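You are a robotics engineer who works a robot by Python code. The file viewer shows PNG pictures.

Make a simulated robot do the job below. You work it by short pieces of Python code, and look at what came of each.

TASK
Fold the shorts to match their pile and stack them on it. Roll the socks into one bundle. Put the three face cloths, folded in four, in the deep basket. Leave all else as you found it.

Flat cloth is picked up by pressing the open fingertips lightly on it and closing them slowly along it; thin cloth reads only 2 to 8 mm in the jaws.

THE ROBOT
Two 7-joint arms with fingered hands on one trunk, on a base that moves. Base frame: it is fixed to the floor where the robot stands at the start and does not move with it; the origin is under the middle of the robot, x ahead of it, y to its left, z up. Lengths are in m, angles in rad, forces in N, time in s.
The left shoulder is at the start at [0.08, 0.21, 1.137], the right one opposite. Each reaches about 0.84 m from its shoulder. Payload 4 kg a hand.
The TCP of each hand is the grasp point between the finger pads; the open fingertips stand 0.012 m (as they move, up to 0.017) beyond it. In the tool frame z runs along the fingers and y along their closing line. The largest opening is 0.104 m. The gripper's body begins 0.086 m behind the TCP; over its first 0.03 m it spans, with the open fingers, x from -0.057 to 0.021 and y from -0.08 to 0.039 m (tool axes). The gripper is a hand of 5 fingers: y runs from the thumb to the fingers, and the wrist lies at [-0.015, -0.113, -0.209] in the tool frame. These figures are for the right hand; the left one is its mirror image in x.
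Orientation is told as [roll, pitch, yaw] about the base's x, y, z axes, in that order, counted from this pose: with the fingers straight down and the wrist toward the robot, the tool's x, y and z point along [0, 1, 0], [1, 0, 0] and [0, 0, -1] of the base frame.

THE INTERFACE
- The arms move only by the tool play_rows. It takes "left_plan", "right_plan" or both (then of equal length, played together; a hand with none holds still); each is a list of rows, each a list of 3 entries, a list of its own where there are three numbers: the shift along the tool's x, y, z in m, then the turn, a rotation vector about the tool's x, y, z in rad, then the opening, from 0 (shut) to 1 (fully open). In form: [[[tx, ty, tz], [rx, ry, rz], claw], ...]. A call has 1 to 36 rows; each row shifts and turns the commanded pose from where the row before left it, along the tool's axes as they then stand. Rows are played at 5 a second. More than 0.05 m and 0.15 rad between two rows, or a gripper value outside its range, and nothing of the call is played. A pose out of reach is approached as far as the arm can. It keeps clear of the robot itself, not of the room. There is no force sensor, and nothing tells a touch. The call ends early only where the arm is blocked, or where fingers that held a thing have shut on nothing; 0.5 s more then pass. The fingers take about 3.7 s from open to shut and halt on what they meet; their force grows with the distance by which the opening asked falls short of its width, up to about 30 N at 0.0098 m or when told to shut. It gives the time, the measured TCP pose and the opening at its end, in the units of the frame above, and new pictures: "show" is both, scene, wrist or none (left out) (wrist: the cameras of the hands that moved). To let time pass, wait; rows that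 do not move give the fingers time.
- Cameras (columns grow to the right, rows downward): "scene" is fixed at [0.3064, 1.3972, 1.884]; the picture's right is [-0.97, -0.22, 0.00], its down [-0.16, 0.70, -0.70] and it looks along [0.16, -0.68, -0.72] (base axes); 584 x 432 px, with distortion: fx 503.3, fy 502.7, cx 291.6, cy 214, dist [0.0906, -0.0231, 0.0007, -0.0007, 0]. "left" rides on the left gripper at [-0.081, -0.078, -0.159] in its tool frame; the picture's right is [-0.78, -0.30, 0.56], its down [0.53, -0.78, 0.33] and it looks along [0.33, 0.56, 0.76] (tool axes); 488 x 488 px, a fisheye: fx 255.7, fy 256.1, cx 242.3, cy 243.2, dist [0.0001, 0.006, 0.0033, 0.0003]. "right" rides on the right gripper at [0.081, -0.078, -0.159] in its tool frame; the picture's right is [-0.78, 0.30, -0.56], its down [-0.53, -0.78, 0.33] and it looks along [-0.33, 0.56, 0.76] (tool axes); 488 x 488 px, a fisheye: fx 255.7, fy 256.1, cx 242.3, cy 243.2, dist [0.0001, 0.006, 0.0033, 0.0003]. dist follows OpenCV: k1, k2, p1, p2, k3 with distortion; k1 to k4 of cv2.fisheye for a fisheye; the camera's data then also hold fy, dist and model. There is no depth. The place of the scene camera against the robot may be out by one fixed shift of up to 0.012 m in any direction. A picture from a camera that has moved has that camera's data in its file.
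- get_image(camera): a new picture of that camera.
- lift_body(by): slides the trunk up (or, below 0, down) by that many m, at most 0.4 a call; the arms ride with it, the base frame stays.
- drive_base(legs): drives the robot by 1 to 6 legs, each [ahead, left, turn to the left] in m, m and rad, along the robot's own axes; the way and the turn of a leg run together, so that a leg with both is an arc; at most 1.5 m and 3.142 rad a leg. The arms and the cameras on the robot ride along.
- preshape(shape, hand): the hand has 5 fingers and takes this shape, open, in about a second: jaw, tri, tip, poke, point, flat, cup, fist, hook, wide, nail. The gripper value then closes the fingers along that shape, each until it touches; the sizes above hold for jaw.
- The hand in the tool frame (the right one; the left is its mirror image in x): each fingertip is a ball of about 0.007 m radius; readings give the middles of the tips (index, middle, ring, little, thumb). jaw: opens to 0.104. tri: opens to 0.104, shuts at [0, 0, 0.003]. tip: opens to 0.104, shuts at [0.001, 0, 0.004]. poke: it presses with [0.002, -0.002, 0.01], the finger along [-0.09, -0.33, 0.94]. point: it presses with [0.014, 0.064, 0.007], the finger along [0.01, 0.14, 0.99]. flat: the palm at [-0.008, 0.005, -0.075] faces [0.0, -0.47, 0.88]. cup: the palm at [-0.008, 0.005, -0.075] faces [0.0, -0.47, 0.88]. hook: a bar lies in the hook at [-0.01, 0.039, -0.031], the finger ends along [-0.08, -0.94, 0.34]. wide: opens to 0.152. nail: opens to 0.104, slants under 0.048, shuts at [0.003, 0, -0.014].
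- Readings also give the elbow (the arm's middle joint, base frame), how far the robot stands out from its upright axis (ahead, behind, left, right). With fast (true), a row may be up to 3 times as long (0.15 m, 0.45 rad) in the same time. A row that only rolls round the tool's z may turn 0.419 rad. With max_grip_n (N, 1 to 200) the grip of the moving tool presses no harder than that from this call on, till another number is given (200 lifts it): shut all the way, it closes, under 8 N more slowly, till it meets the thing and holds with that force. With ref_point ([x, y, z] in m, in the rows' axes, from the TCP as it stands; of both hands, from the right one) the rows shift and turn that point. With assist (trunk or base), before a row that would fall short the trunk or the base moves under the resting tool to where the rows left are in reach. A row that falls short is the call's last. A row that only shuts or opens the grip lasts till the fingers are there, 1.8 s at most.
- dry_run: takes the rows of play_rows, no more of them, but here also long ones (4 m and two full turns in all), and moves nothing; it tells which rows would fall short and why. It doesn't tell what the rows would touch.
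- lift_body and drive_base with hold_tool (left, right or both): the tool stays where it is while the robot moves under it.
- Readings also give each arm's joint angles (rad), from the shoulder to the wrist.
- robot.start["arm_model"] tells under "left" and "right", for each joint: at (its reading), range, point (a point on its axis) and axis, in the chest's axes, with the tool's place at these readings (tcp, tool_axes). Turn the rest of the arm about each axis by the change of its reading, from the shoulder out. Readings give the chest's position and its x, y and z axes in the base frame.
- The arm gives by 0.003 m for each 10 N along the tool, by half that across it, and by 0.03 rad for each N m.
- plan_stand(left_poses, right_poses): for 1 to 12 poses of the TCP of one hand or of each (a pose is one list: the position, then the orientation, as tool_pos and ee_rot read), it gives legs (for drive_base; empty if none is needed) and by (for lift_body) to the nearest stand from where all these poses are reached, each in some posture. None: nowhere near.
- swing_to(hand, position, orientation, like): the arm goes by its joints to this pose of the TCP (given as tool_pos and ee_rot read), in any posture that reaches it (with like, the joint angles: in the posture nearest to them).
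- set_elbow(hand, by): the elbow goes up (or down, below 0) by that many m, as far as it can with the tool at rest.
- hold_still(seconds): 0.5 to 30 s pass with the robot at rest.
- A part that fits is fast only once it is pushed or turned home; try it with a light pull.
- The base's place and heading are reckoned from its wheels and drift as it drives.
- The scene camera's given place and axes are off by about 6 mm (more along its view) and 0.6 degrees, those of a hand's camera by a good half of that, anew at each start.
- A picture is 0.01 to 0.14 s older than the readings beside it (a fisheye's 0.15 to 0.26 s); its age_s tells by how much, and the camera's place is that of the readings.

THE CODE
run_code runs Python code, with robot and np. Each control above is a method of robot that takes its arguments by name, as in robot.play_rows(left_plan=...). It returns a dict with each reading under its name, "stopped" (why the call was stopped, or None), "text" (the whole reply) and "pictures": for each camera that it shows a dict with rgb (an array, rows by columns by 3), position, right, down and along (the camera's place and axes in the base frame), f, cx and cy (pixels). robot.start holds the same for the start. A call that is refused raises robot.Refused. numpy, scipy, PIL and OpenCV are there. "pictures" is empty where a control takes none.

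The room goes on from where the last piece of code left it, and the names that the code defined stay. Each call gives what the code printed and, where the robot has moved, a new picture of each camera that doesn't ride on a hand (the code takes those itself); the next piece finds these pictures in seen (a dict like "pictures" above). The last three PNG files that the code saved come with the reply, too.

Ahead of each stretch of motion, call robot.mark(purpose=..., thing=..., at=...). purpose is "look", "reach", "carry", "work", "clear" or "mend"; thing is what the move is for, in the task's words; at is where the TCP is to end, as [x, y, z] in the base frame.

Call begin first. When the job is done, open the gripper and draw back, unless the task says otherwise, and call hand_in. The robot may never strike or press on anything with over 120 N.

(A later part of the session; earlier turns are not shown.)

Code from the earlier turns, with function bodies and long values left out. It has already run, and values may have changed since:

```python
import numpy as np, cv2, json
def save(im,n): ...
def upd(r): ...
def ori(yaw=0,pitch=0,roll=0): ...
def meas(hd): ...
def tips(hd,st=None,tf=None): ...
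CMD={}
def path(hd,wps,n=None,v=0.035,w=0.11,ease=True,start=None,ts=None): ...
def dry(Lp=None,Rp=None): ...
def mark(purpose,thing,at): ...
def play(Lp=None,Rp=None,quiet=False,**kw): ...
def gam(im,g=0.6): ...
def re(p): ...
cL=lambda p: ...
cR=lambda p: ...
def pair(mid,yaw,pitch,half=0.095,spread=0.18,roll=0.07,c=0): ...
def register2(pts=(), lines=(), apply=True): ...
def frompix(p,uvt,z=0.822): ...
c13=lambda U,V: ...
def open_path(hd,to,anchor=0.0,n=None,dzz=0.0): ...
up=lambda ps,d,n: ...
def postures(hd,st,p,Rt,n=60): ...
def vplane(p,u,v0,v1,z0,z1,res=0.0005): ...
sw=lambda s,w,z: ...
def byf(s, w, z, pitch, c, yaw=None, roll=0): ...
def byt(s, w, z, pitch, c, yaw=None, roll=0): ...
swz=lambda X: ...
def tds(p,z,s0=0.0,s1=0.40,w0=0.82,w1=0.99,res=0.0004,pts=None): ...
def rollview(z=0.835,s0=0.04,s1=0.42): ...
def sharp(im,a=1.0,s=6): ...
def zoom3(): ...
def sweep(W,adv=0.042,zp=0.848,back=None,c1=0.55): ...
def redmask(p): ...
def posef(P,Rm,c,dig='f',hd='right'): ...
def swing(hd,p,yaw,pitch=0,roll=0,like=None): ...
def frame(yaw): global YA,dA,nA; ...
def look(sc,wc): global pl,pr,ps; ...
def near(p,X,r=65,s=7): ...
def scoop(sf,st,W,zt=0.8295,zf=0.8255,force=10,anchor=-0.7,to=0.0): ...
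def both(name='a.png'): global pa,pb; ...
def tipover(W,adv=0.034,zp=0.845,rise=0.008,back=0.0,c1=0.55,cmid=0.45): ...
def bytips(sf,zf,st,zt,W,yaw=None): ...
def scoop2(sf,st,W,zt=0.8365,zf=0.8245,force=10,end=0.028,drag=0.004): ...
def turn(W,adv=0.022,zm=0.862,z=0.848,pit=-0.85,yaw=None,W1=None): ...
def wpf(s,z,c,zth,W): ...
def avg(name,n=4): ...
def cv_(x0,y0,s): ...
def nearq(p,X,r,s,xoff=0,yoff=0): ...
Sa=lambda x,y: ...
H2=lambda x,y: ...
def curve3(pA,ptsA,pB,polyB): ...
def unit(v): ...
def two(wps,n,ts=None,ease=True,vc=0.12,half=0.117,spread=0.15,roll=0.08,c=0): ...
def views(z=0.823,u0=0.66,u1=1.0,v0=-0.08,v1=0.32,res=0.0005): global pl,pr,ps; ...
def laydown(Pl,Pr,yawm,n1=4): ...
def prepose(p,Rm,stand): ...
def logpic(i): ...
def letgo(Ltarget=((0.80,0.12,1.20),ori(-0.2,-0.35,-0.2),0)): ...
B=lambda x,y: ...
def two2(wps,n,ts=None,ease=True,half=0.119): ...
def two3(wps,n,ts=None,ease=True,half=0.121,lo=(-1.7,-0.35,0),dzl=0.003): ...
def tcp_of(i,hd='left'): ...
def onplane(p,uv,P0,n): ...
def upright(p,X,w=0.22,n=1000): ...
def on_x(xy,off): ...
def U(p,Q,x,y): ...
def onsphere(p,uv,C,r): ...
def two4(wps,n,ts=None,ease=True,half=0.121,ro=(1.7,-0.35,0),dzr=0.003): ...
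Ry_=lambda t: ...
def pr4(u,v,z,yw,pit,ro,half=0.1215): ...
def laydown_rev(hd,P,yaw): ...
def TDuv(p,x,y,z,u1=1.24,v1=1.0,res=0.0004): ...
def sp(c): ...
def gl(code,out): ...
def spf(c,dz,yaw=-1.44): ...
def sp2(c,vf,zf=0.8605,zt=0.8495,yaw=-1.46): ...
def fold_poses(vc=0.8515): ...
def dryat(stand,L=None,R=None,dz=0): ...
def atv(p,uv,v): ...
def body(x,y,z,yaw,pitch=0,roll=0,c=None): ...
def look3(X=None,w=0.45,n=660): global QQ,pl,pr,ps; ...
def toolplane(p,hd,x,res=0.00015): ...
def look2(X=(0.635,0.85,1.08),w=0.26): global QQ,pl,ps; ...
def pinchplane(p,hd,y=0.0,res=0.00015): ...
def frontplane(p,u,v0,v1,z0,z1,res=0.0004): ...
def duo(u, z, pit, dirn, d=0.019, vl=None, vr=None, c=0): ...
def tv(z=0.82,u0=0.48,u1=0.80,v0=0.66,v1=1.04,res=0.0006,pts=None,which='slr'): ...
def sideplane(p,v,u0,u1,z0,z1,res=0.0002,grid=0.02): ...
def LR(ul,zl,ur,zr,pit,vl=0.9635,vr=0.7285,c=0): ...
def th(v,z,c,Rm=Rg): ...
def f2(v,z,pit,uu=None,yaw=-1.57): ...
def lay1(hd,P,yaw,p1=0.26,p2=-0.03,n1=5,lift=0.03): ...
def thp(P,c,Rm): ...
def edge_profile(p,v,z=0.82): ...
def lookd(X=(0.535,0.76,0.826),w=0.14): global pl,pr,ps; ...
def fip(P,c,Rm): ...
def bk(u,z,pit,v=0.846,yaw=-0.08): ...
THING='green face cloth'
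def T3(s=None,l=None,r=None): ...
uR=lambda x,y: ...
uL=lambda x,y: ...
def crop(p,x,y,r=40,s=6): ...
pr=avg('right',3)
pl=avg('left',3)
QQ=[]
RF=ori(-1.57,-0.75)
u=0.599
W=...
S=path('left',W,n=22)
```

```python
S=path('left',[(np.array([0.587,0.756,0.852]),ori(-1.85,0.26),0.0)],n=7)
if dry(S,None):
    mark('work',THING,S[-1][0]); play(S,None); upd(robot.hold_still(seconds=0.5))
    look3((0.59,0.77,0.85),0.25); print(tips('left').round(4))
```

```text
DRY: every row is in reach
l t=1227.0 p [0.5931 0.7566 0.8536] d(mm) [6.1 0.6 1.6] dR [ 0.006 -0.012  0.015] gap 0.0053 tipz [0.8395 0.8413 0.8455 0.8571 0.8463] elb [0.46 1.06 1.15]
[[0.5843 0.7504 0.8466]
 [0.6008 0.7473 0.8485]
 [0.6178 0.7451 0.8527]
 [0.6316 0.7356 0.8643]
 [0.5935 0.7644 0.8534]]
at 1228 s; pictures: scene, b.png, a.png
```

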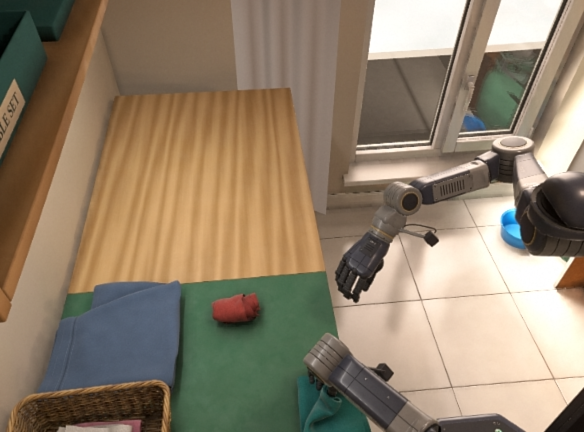

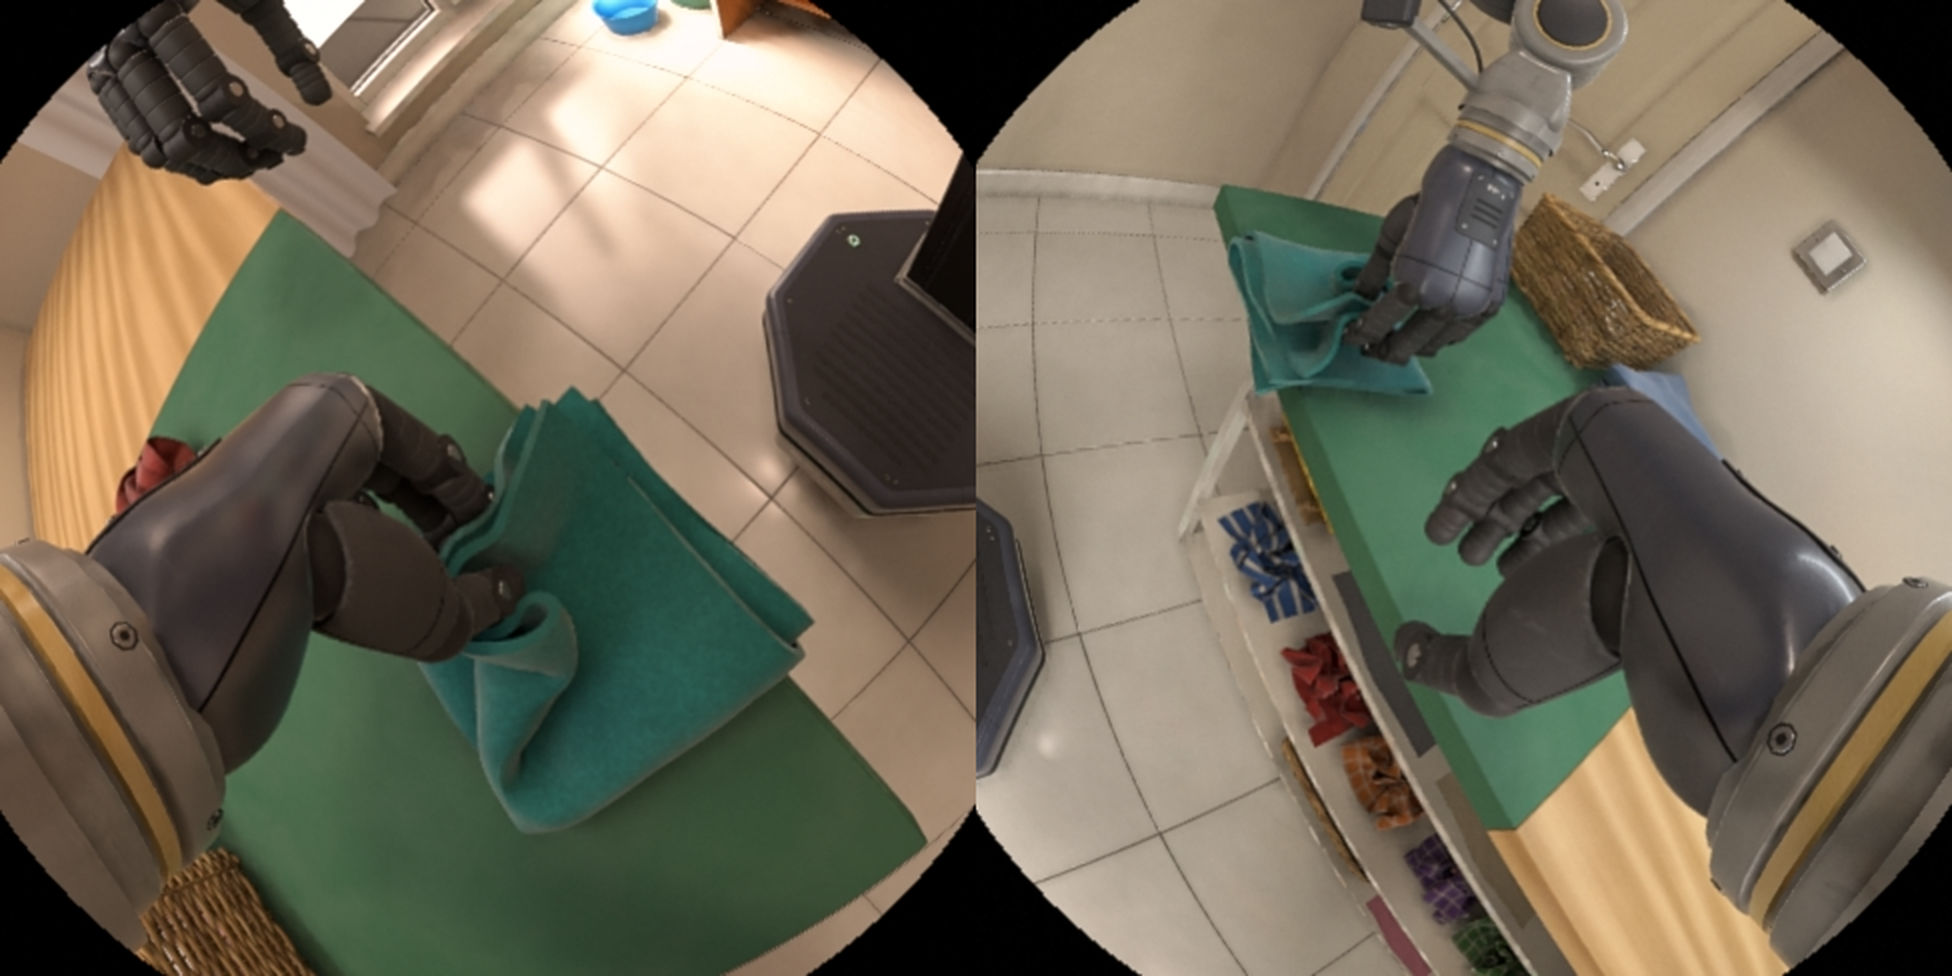

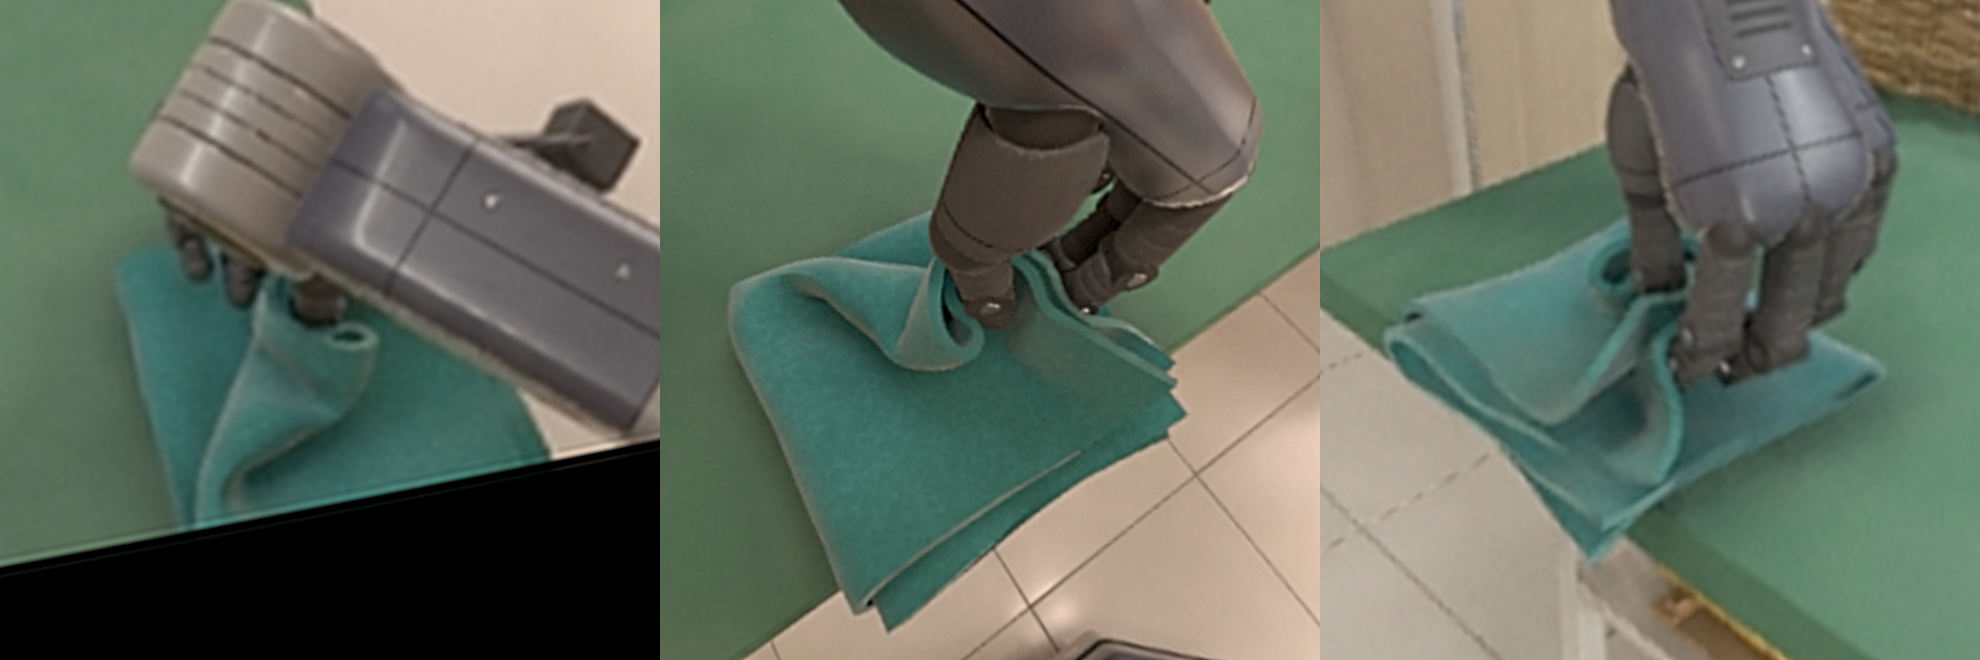

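```python
S=lay1('left',(0.586,0.755,0.849),-1.85,n1=1)
S=S[:-4]
if dry(S,None):
    mark('work',THING,S[-1][0]); play(S,None); upd(robot.hold_still(seconds=0.6))
    look3((0.60,0.77,0.85),0.25); print(tips('left').round(4))
```

```text
DRY: every row is in reach
l t=1230.1 p [0.5872 0.7386 0.8565] d(mm) [6.1 0.9 2.1] dR [ 0.004 -0.013  0.016] gap 0.0462 tipz [0.8463 0.8459 0.8505 0.8624 0.8454] elb [0.45 1.09 1.12]
[[0.5742 0.7097 0.8526]
 [0.5902 0.7059 0.8521]
 [0.606  0.7006 0.8566]
 [0.6209 0.6951 0.8691]
 [0.5961 0.7677 0.8518]]
at 1231 s; pictures: scene, b.png, a.png
```

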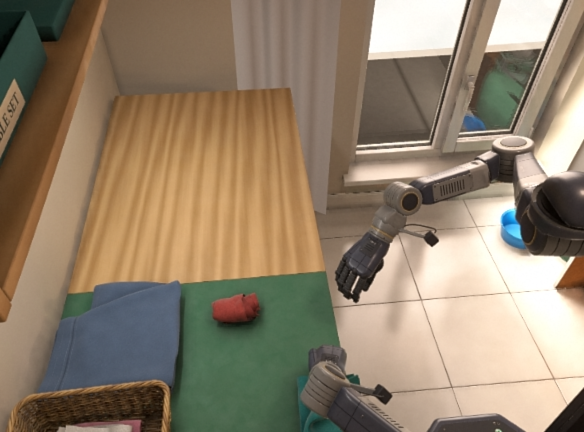

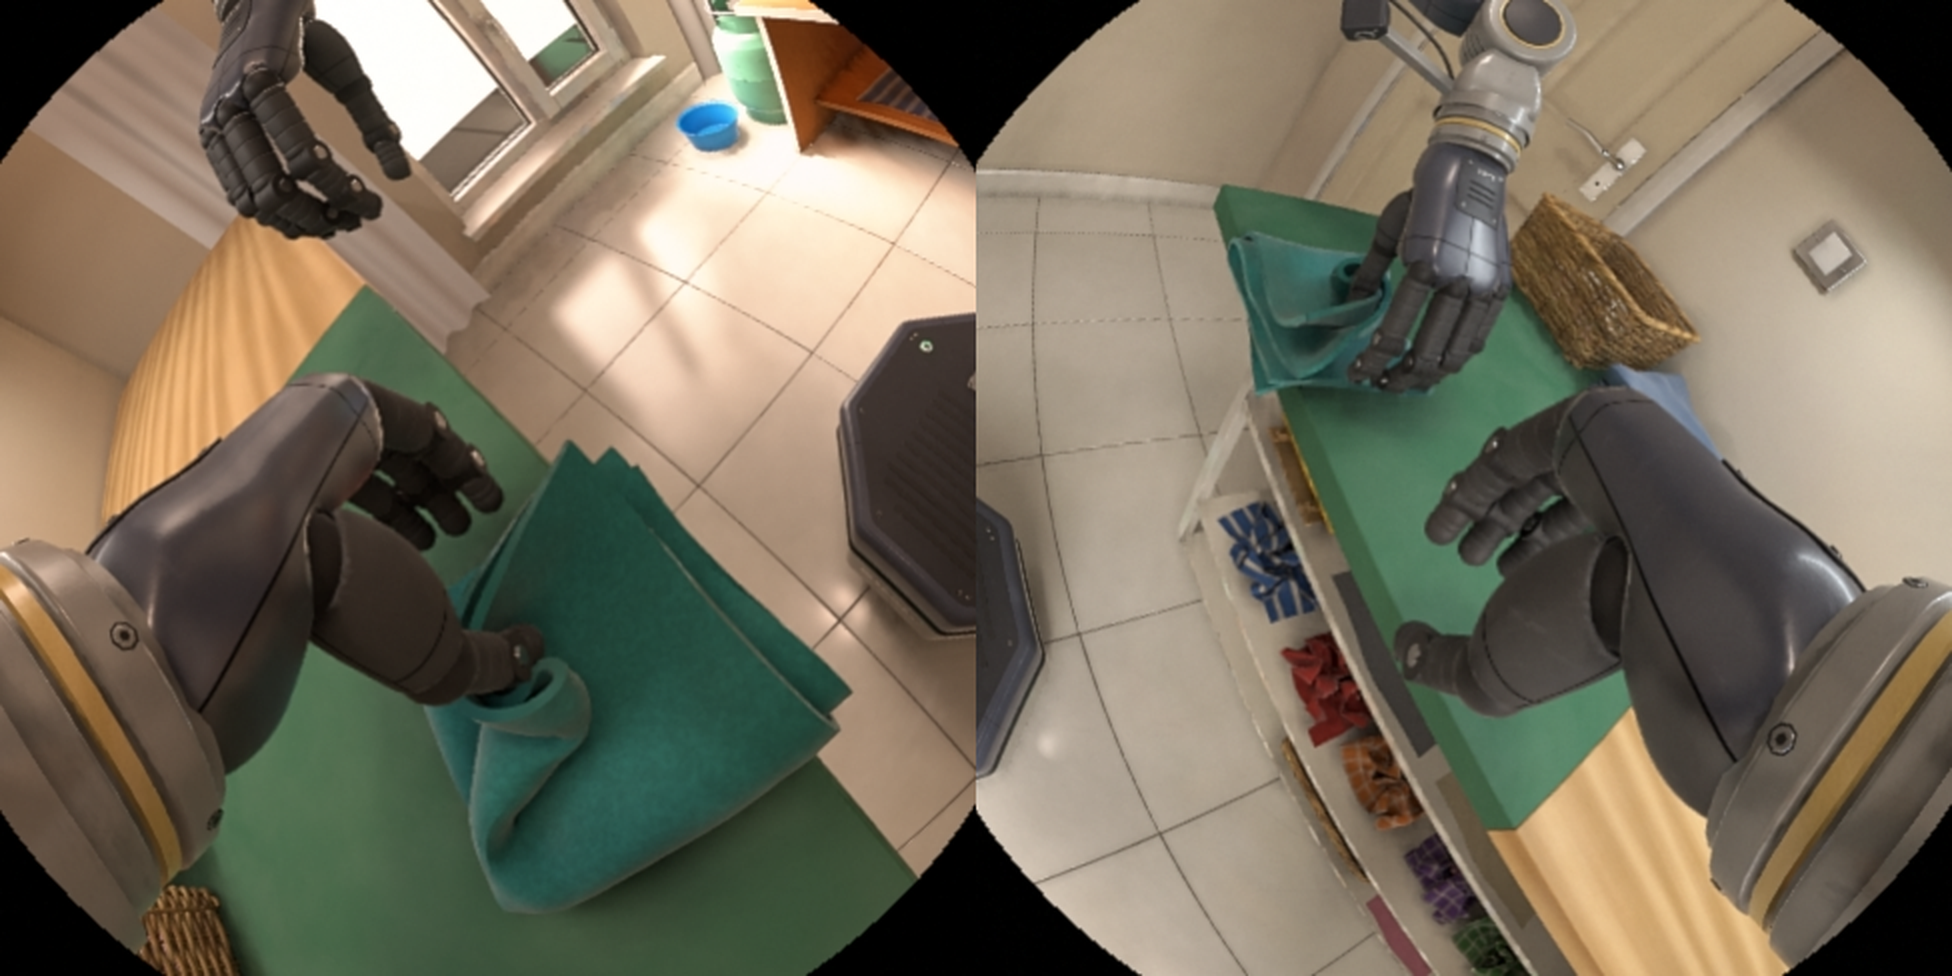

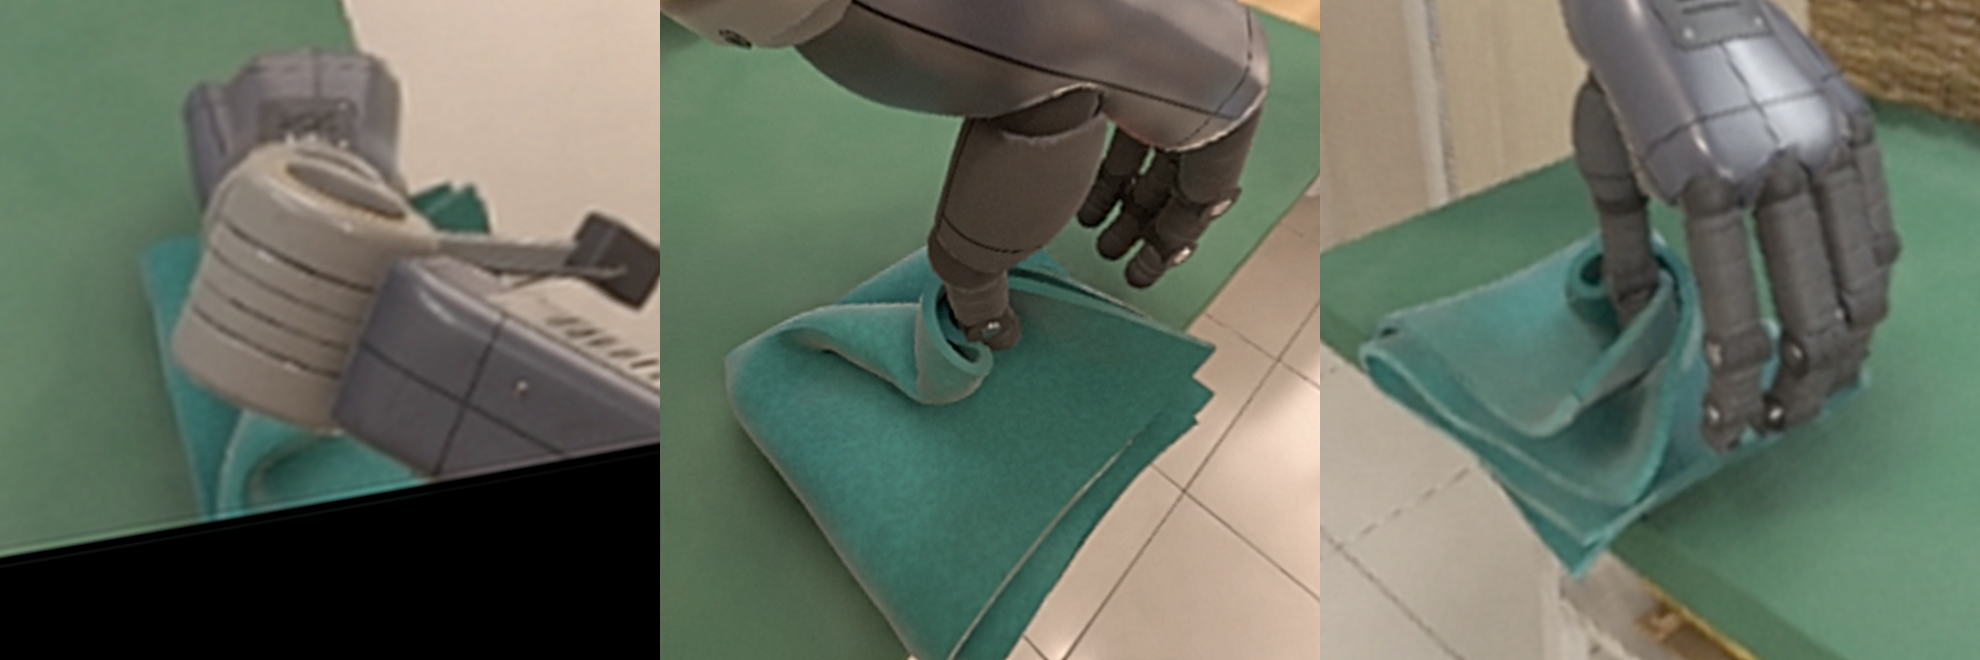

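```python
p0,R_=CMD['left']
S=path('left',[(p0+[0.010,-0.006,0.004],R_,0.45),(p0+[0.030,-0.019,0.005],R_,0.45),(p0+[0.052,-0.034,0.006],R_,0.45)],n=10)
if dry(S,None):
    mark('mend',THING,S[-1][0]); play(S,None); upd(robot.hold_still(seconds=0.5))
    look3((0.60,0.77,0.85),0.25); print(tips('left').round(4))
```

```text
DRY: every row is in reach
l t=1233.0 p [0.6396 0.7047 0.8619] d(mm) [6.6 0.9 1.5] dR [ 0.007 -0.009  0.015] gap 0.0462 tipz [0.8517 0.8512 0.8556 0.8681 0.8509] elb [0.45 1.01 1.12]
[[0.6265 0.6764 0.8586]
 [0.6425 0.6726 0.8581]
 [0.6583 0.6673 0.8626]
 [0.6732 0.6618 0.8751]
 [0.6484 0.7344 0.8578]]
at 1234 s; pictures: scene, b.png, a.png
```

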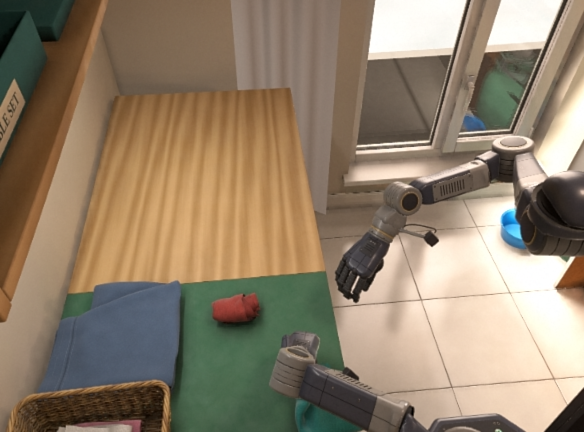

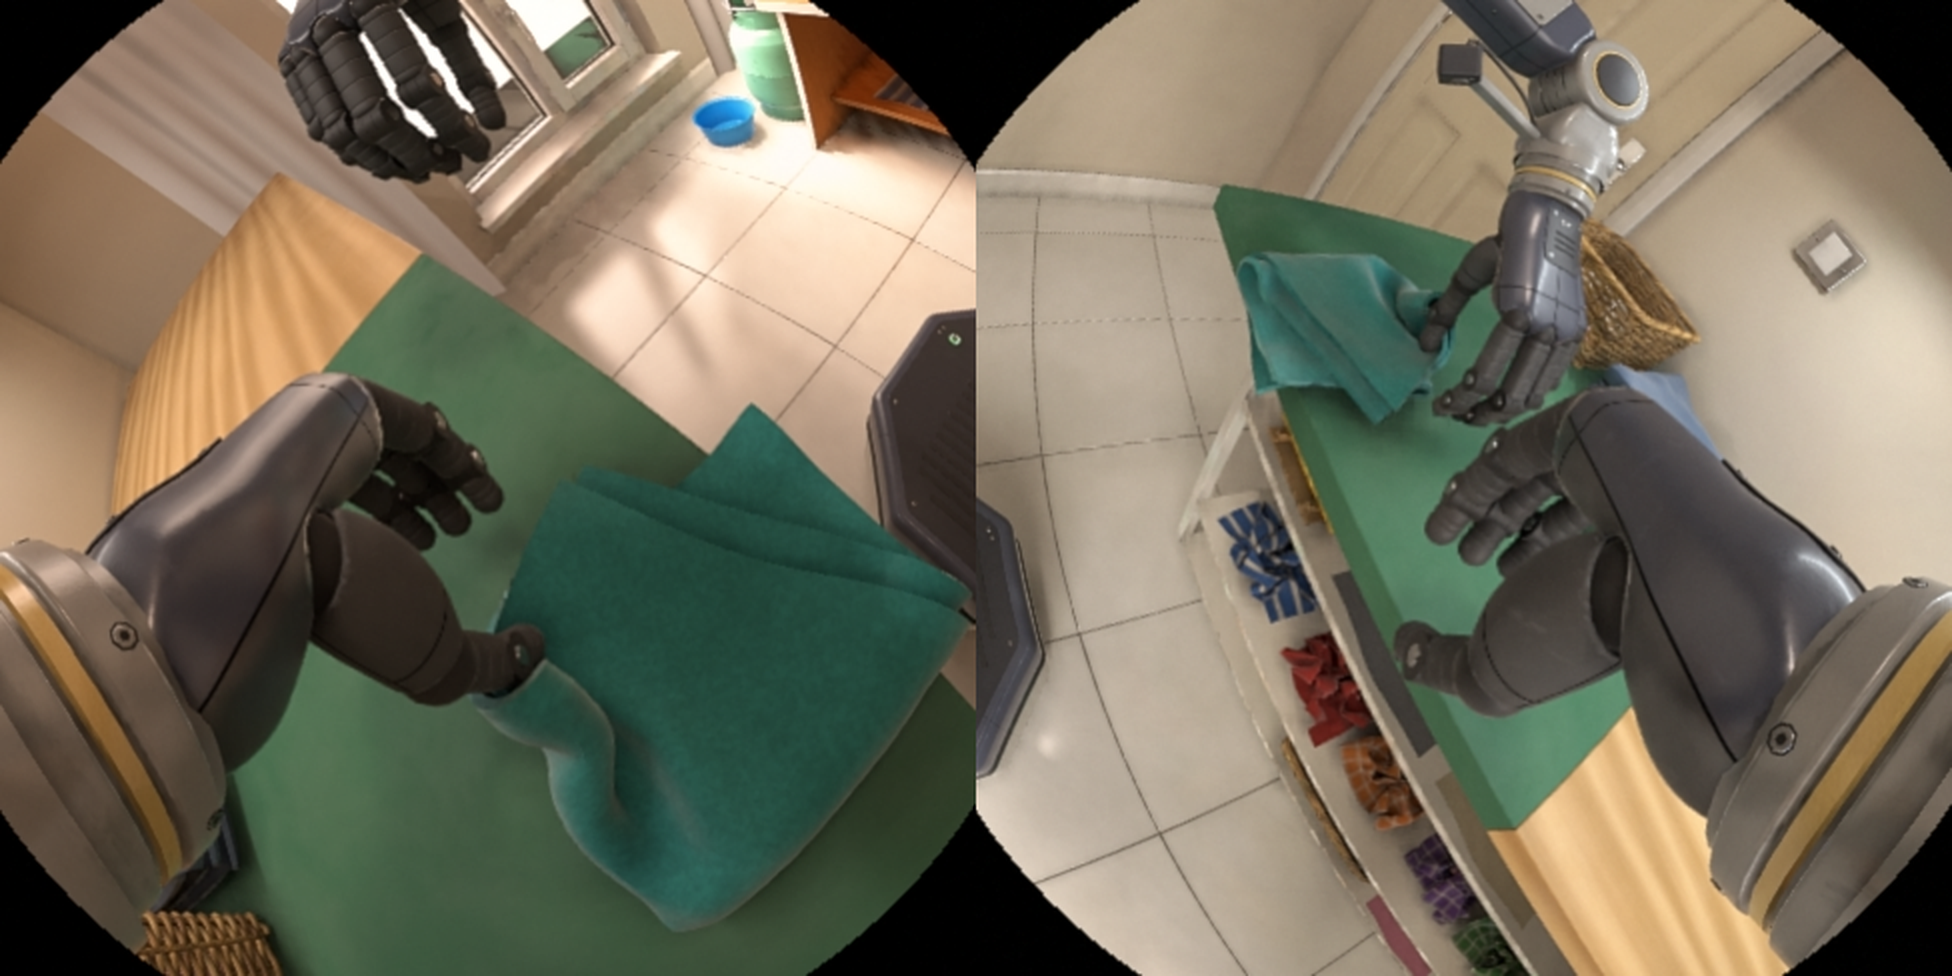

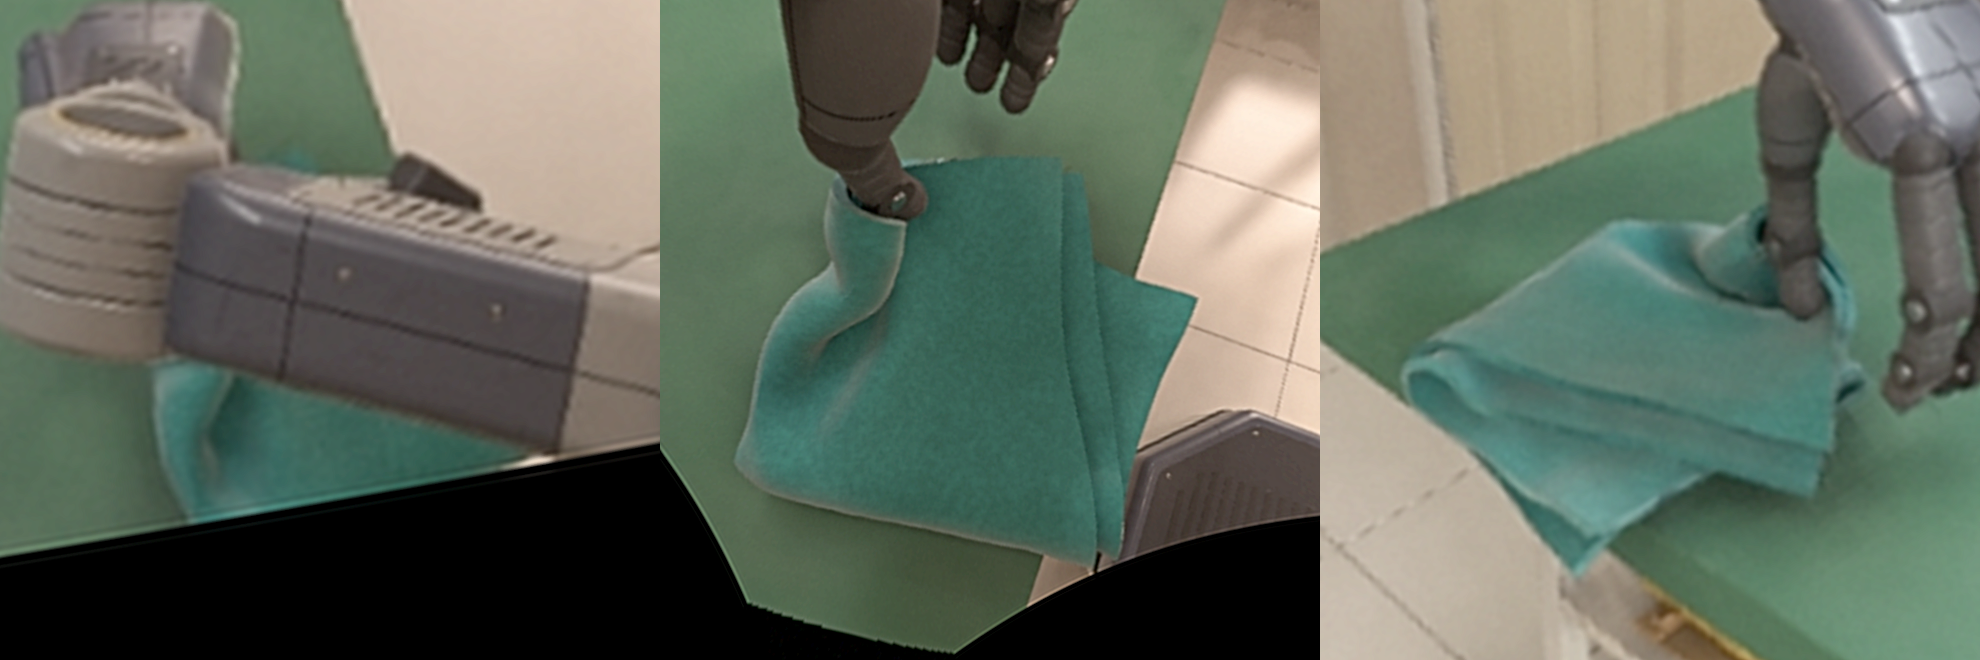

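```python
tv(0.845,0.50,0.72,0.66,0.90,res=0.0004,which='lr')
X=(0.65,0.75,0.86); ims=[];Q2=[]
for p in (pl,pr):
    im,Q=upright(p,X,0.12,950); ims.append(sharp(gam(im,0.65),1.2,10)); Q2.append(Q)
save(np.hstack(ims),'b.png'); print(pl['position'],pr['position'])
```

```text
[0.5851 0.8072 1.0157] [0.3703 0.5431 1.0593]
at 1234 s; pictures: a.png, b.png
```

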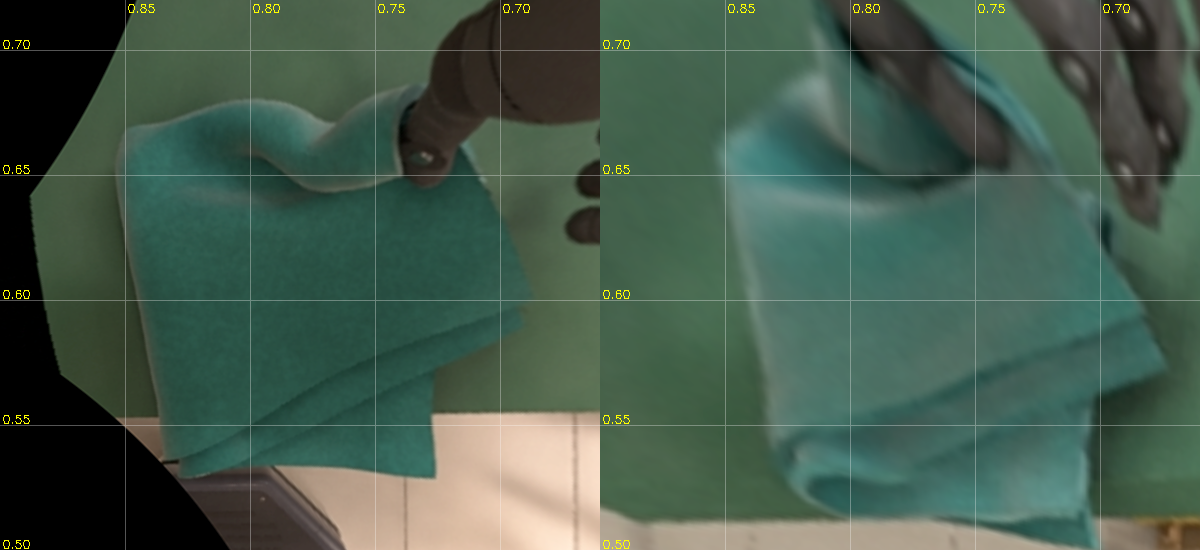

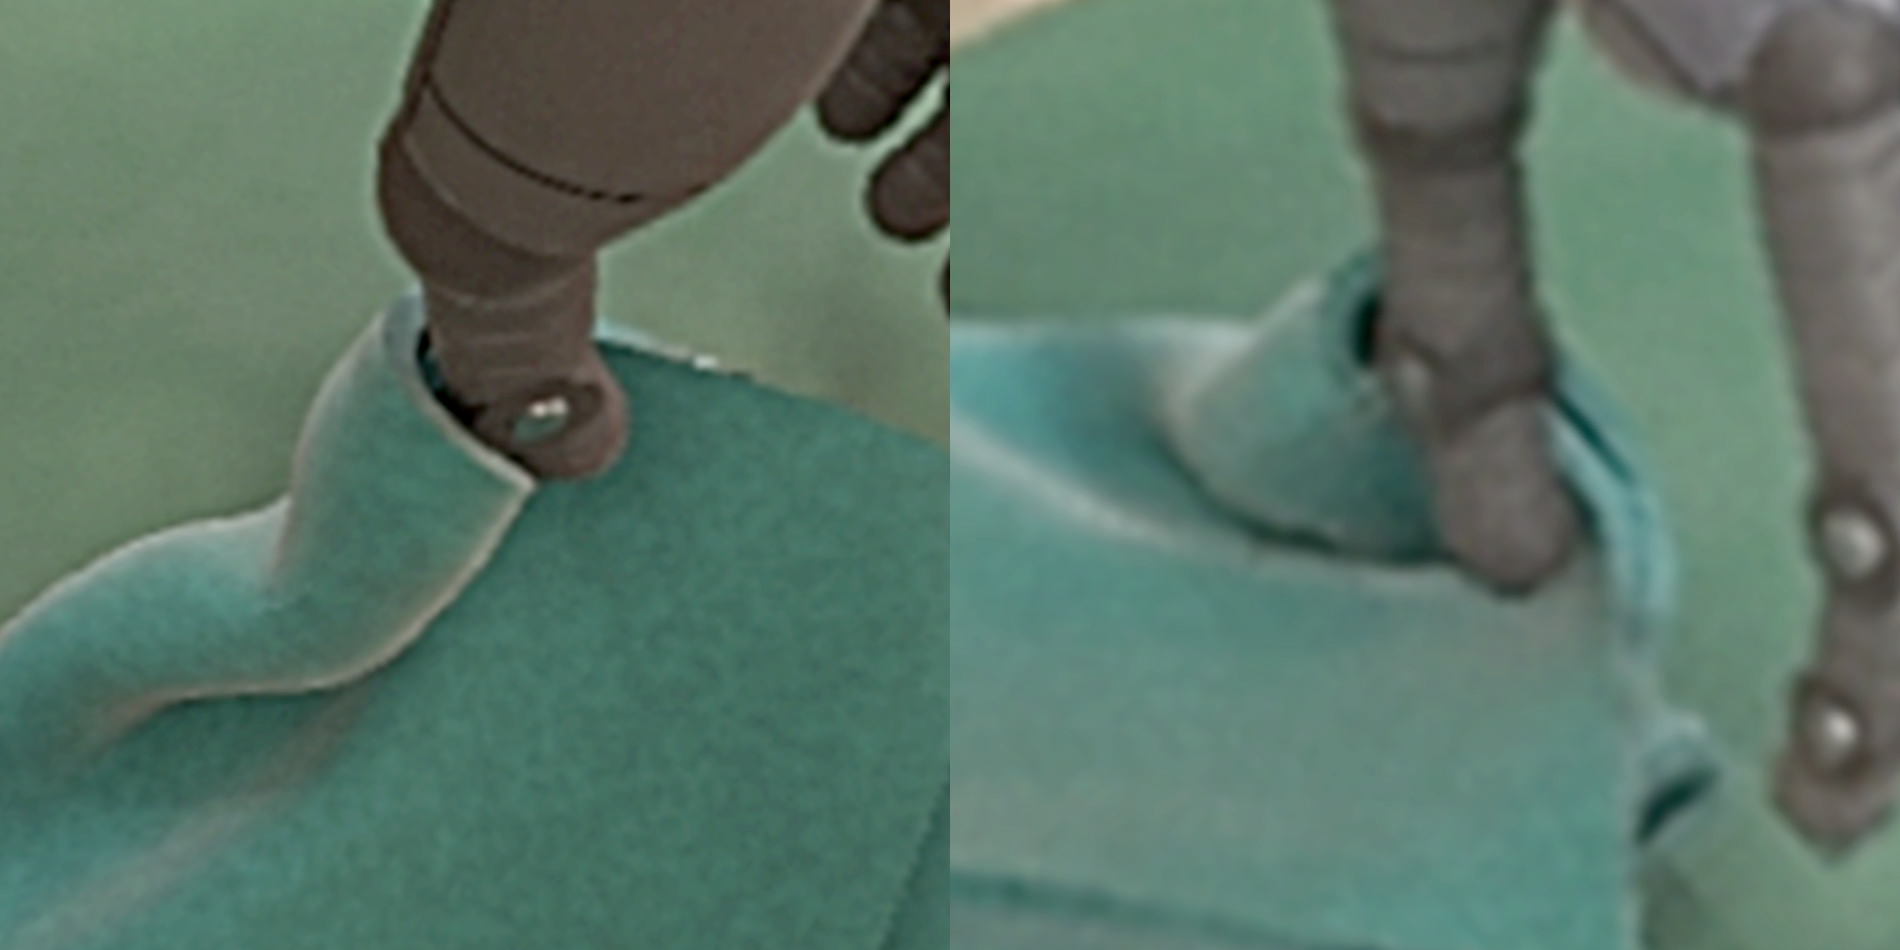

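```python
T0=tips('left')[4].copy(); o0=meas('left')[0]-CMD['left'][0]; print(T0,o0)
def tl(P,c,Rm,o): return posef(np.array(P)-np.array(o),Rm,c,'t','left')
print(posef(T0-o0,CMD['left'][1],0.45,'t','left')[0]-CMD['left'][0])
n=15; S=[]
for i in range(1,n+1):
    t=i/n; s=t*t*(3-2*t)*0.5+t*0.5
    S.append(tl(T0+np.array([0.005,0.005,0.0])*s+[0,0,0.002*np.sin(np.pi*s)],0.45-0.08*s,ori(-1.85+1.45*s,-0.03+0.35*s),o0*(1-s)+np.array([0.003,0.001,0.003])*s))
if dry(S,None):
    mark('mend',THING,S[-1][0]); play(S,None); upd(robot.hold_still(seconds=0.5))
    lookd((0.655,0.745,0.86),0.15)
```

```text
[0.6484 0.7344 0.8578] [0.0066 0.0009 0.0014]
[ 0.0002 -0.0003 -0.0001]
DRY: every row is in reach
l t=1237.0 p [0.6812 0.7293 0.8509] d(mm) [6.1 1.3 1.9] dR [ 0.005 -0.006  0.014] gap 0.0393 tipz [0.8323 0.8323 0.8363 0.8468 0.85  ] elb [0.45 0.98 1.18]
[[0.7012 0.7156 0.8395]
 [0.7069 0.7299 0.8396]
 [0.7151 0.7444 0.8427]
 [0.7256 0.7573 0.8542]
 [0.6571 0.739  0.8569]]
at 1238 s; pictures: scene, a.png
```

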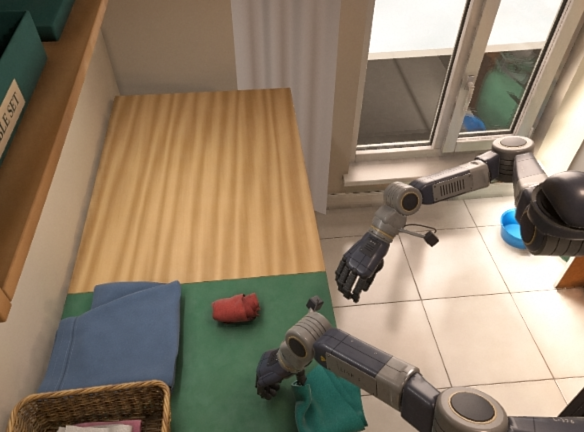

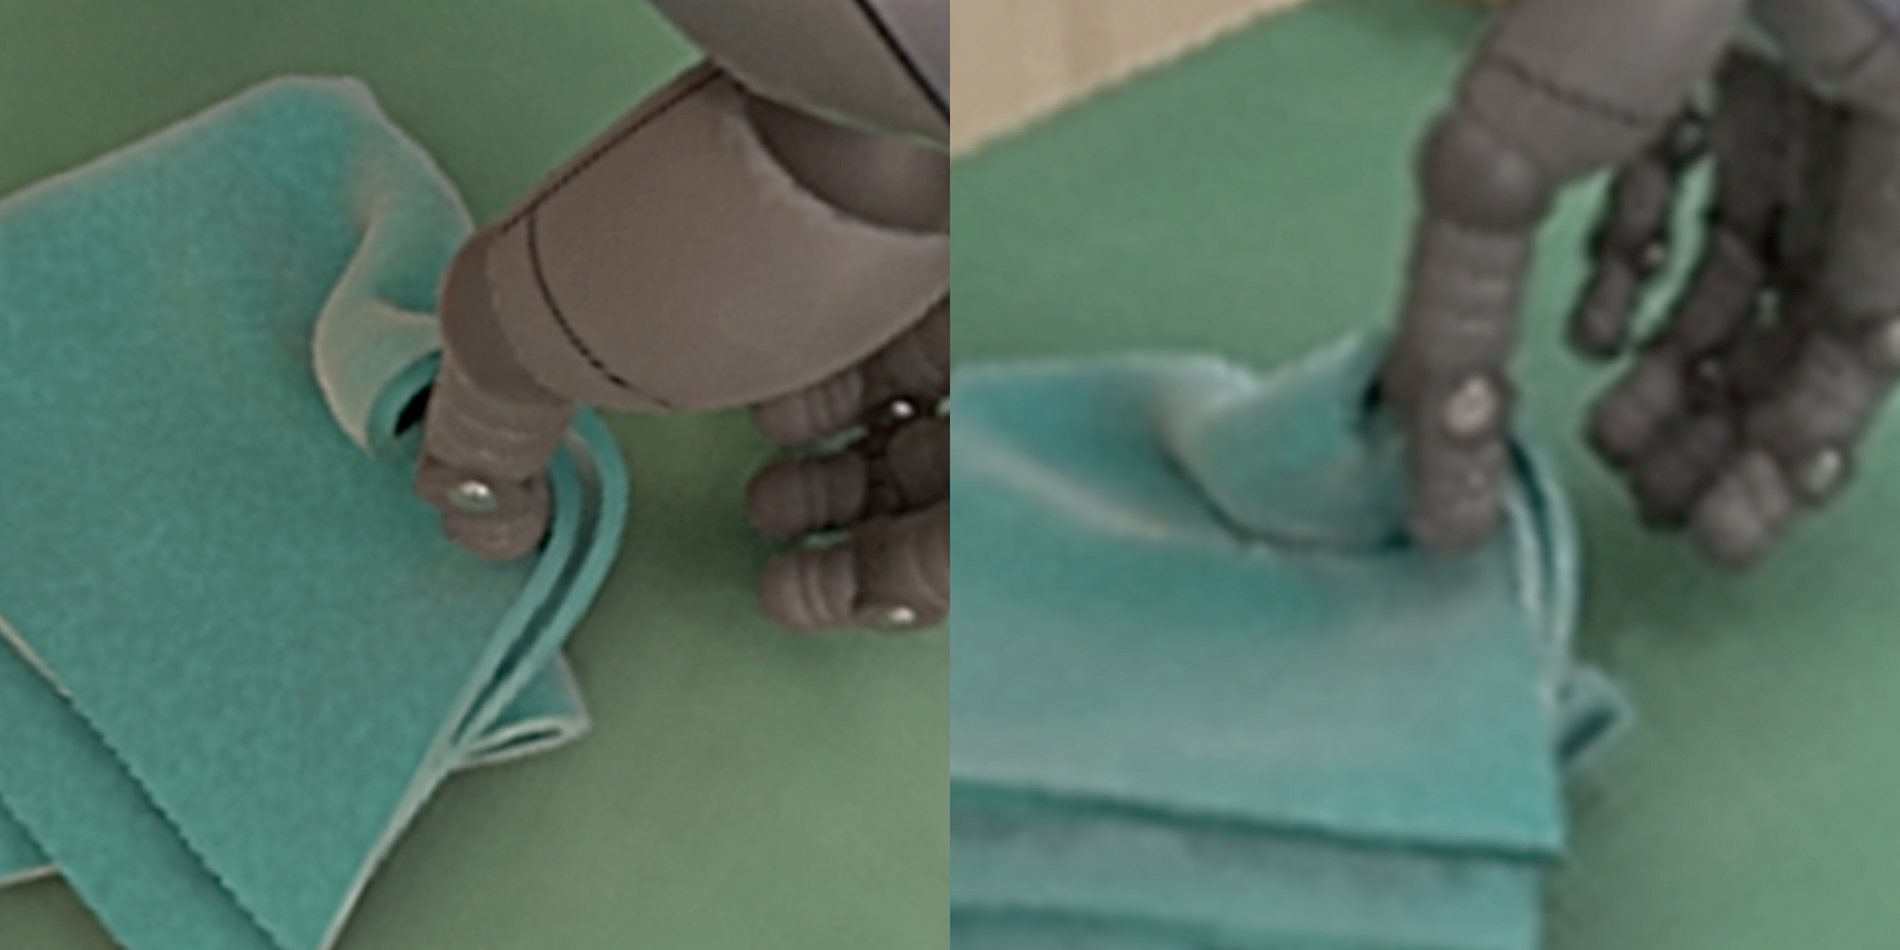

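```python
T1=tips('left')[4].copy(); o1=meas('left')[0]-CMD['left'][0]; RC=CMD['left'][1]
S=path('left',[tl(T1+[0.000,0.005,-0.002],0.22,RC,o1),tl(T1+[-0.001,0.008,-0.003],0.0,RC,o1)],n=10,ease=False,ts=[0.42,1]); S+=[S[-1]]*2
mark('mend',THING,S[-1][0]); play(S,None,max_grip_n=10)
lookd((0.655,0.745,0.86),0.15)
```

```text
l t=1240.4 p [0.6665 0.743  0.8538] d(mm) [6.  1.8 2.6] dR [ 0.004 -0.008  0.012] gap 0.0 tipz [0.8406 0.8396 0.8457 0.8583 0.8466] elb [0.46 1.   1.19]
[[0.6668 0.7364 0.8476]
 [0.6746 0.7514 0.8466]
 [0.6771 0.7683 0.8527]
 [0.6877 0.7807 0.8653]
 [0.6555 0.7474 0.8536]]
at 1241 s; pictures: scene, a.png
```

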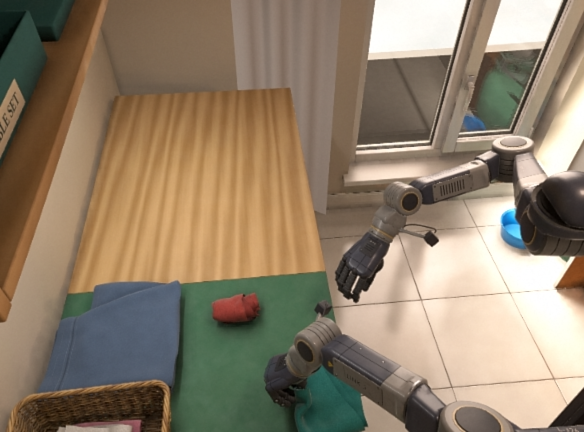

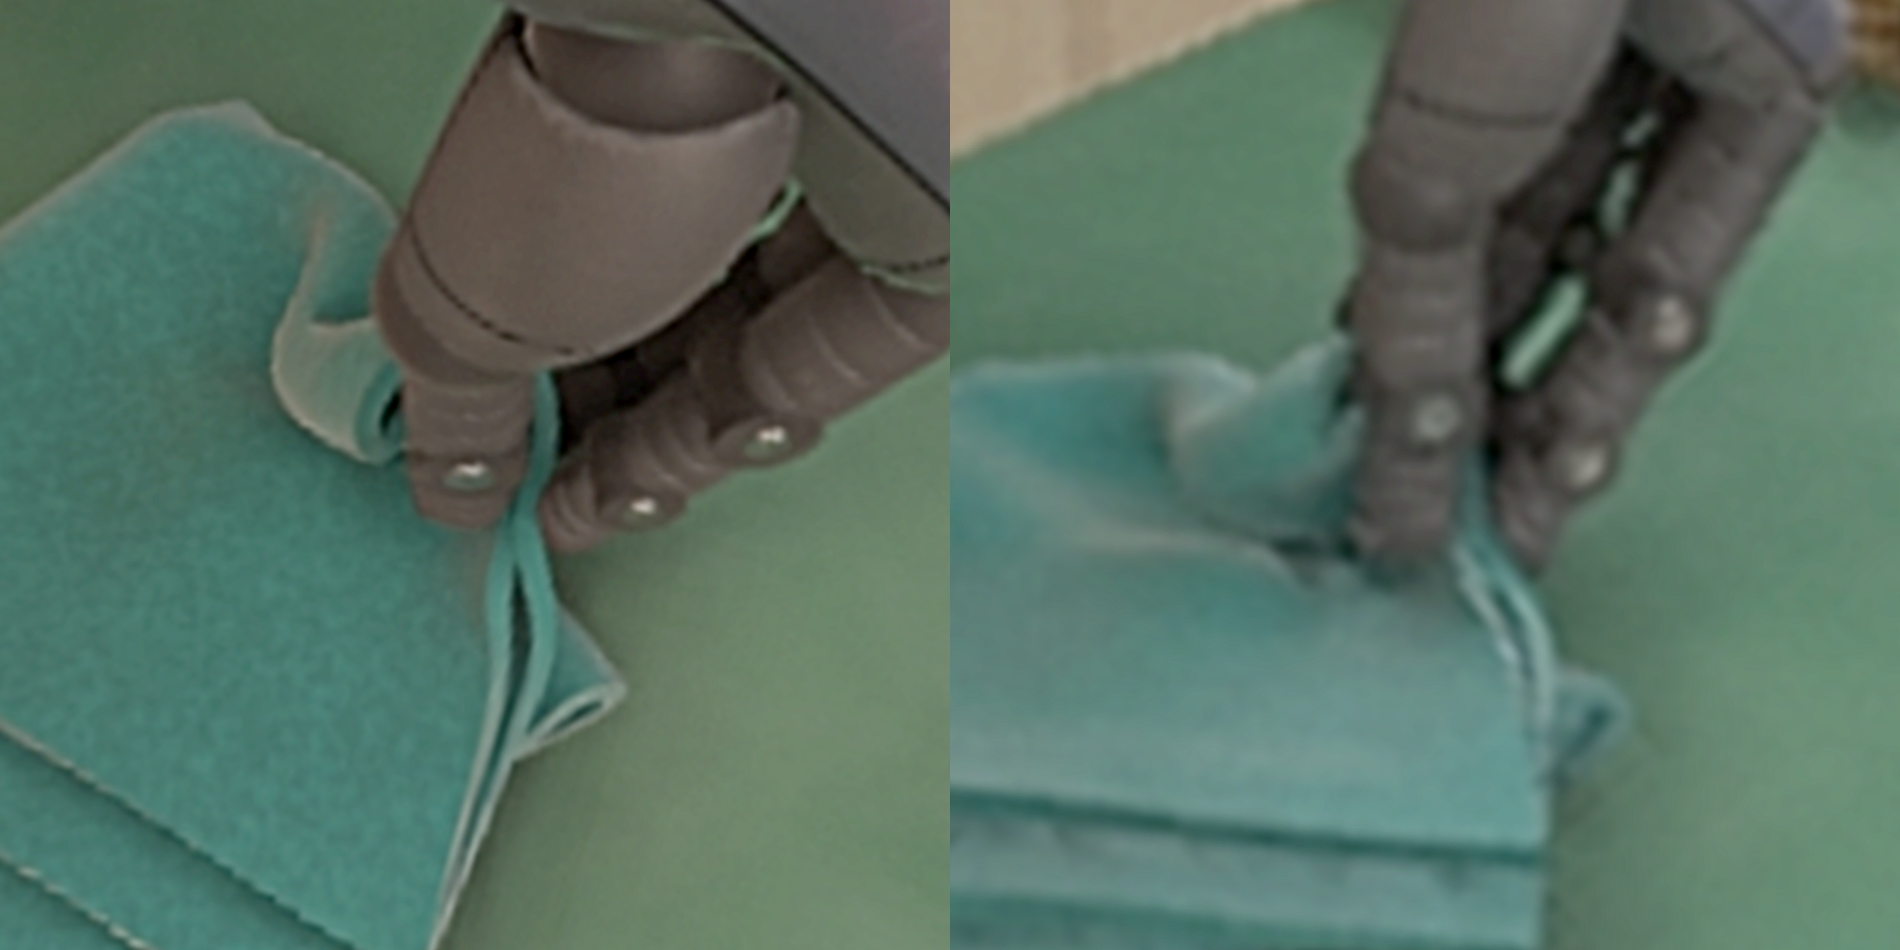

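```python
S=path('left',[((0.648,0.741,0.868),ori(-0.9,0.38),0.0),((0.625,0.745,0.885),ori(-1.6,0.45),0.0)],n=14)
if dry(S,None):
    mark('mend',THING,S[-1][0]); play(S,None); upd(robot.hold_still(seconds=0.6))
    look3((0.61,0.77,0.86),0.22); print(tips('left').round(4))
```

```text
DRY: every row is in reach
l t=1243.7 p [0.6304 0.7456 0.8874] d(mm) [5.4 0.6 2.4] dR [ 0.004 -0.008  0.017] gap 0.0 tipz [0.8741 0.8733 0.8793 0.8911 0.8815] elb [0.46 0.99 1.18]
[[0.6237 0.7445 0.881 ]
 [0.6419 0.7432 0.8801]
 [0.6578 0.7452 0.886 ]
 [0.6733 0.7382 0.8978]
 [0.6273 0.7582 0.8884]]
at 1244 s; pictures: scene, b.png, a.png
```

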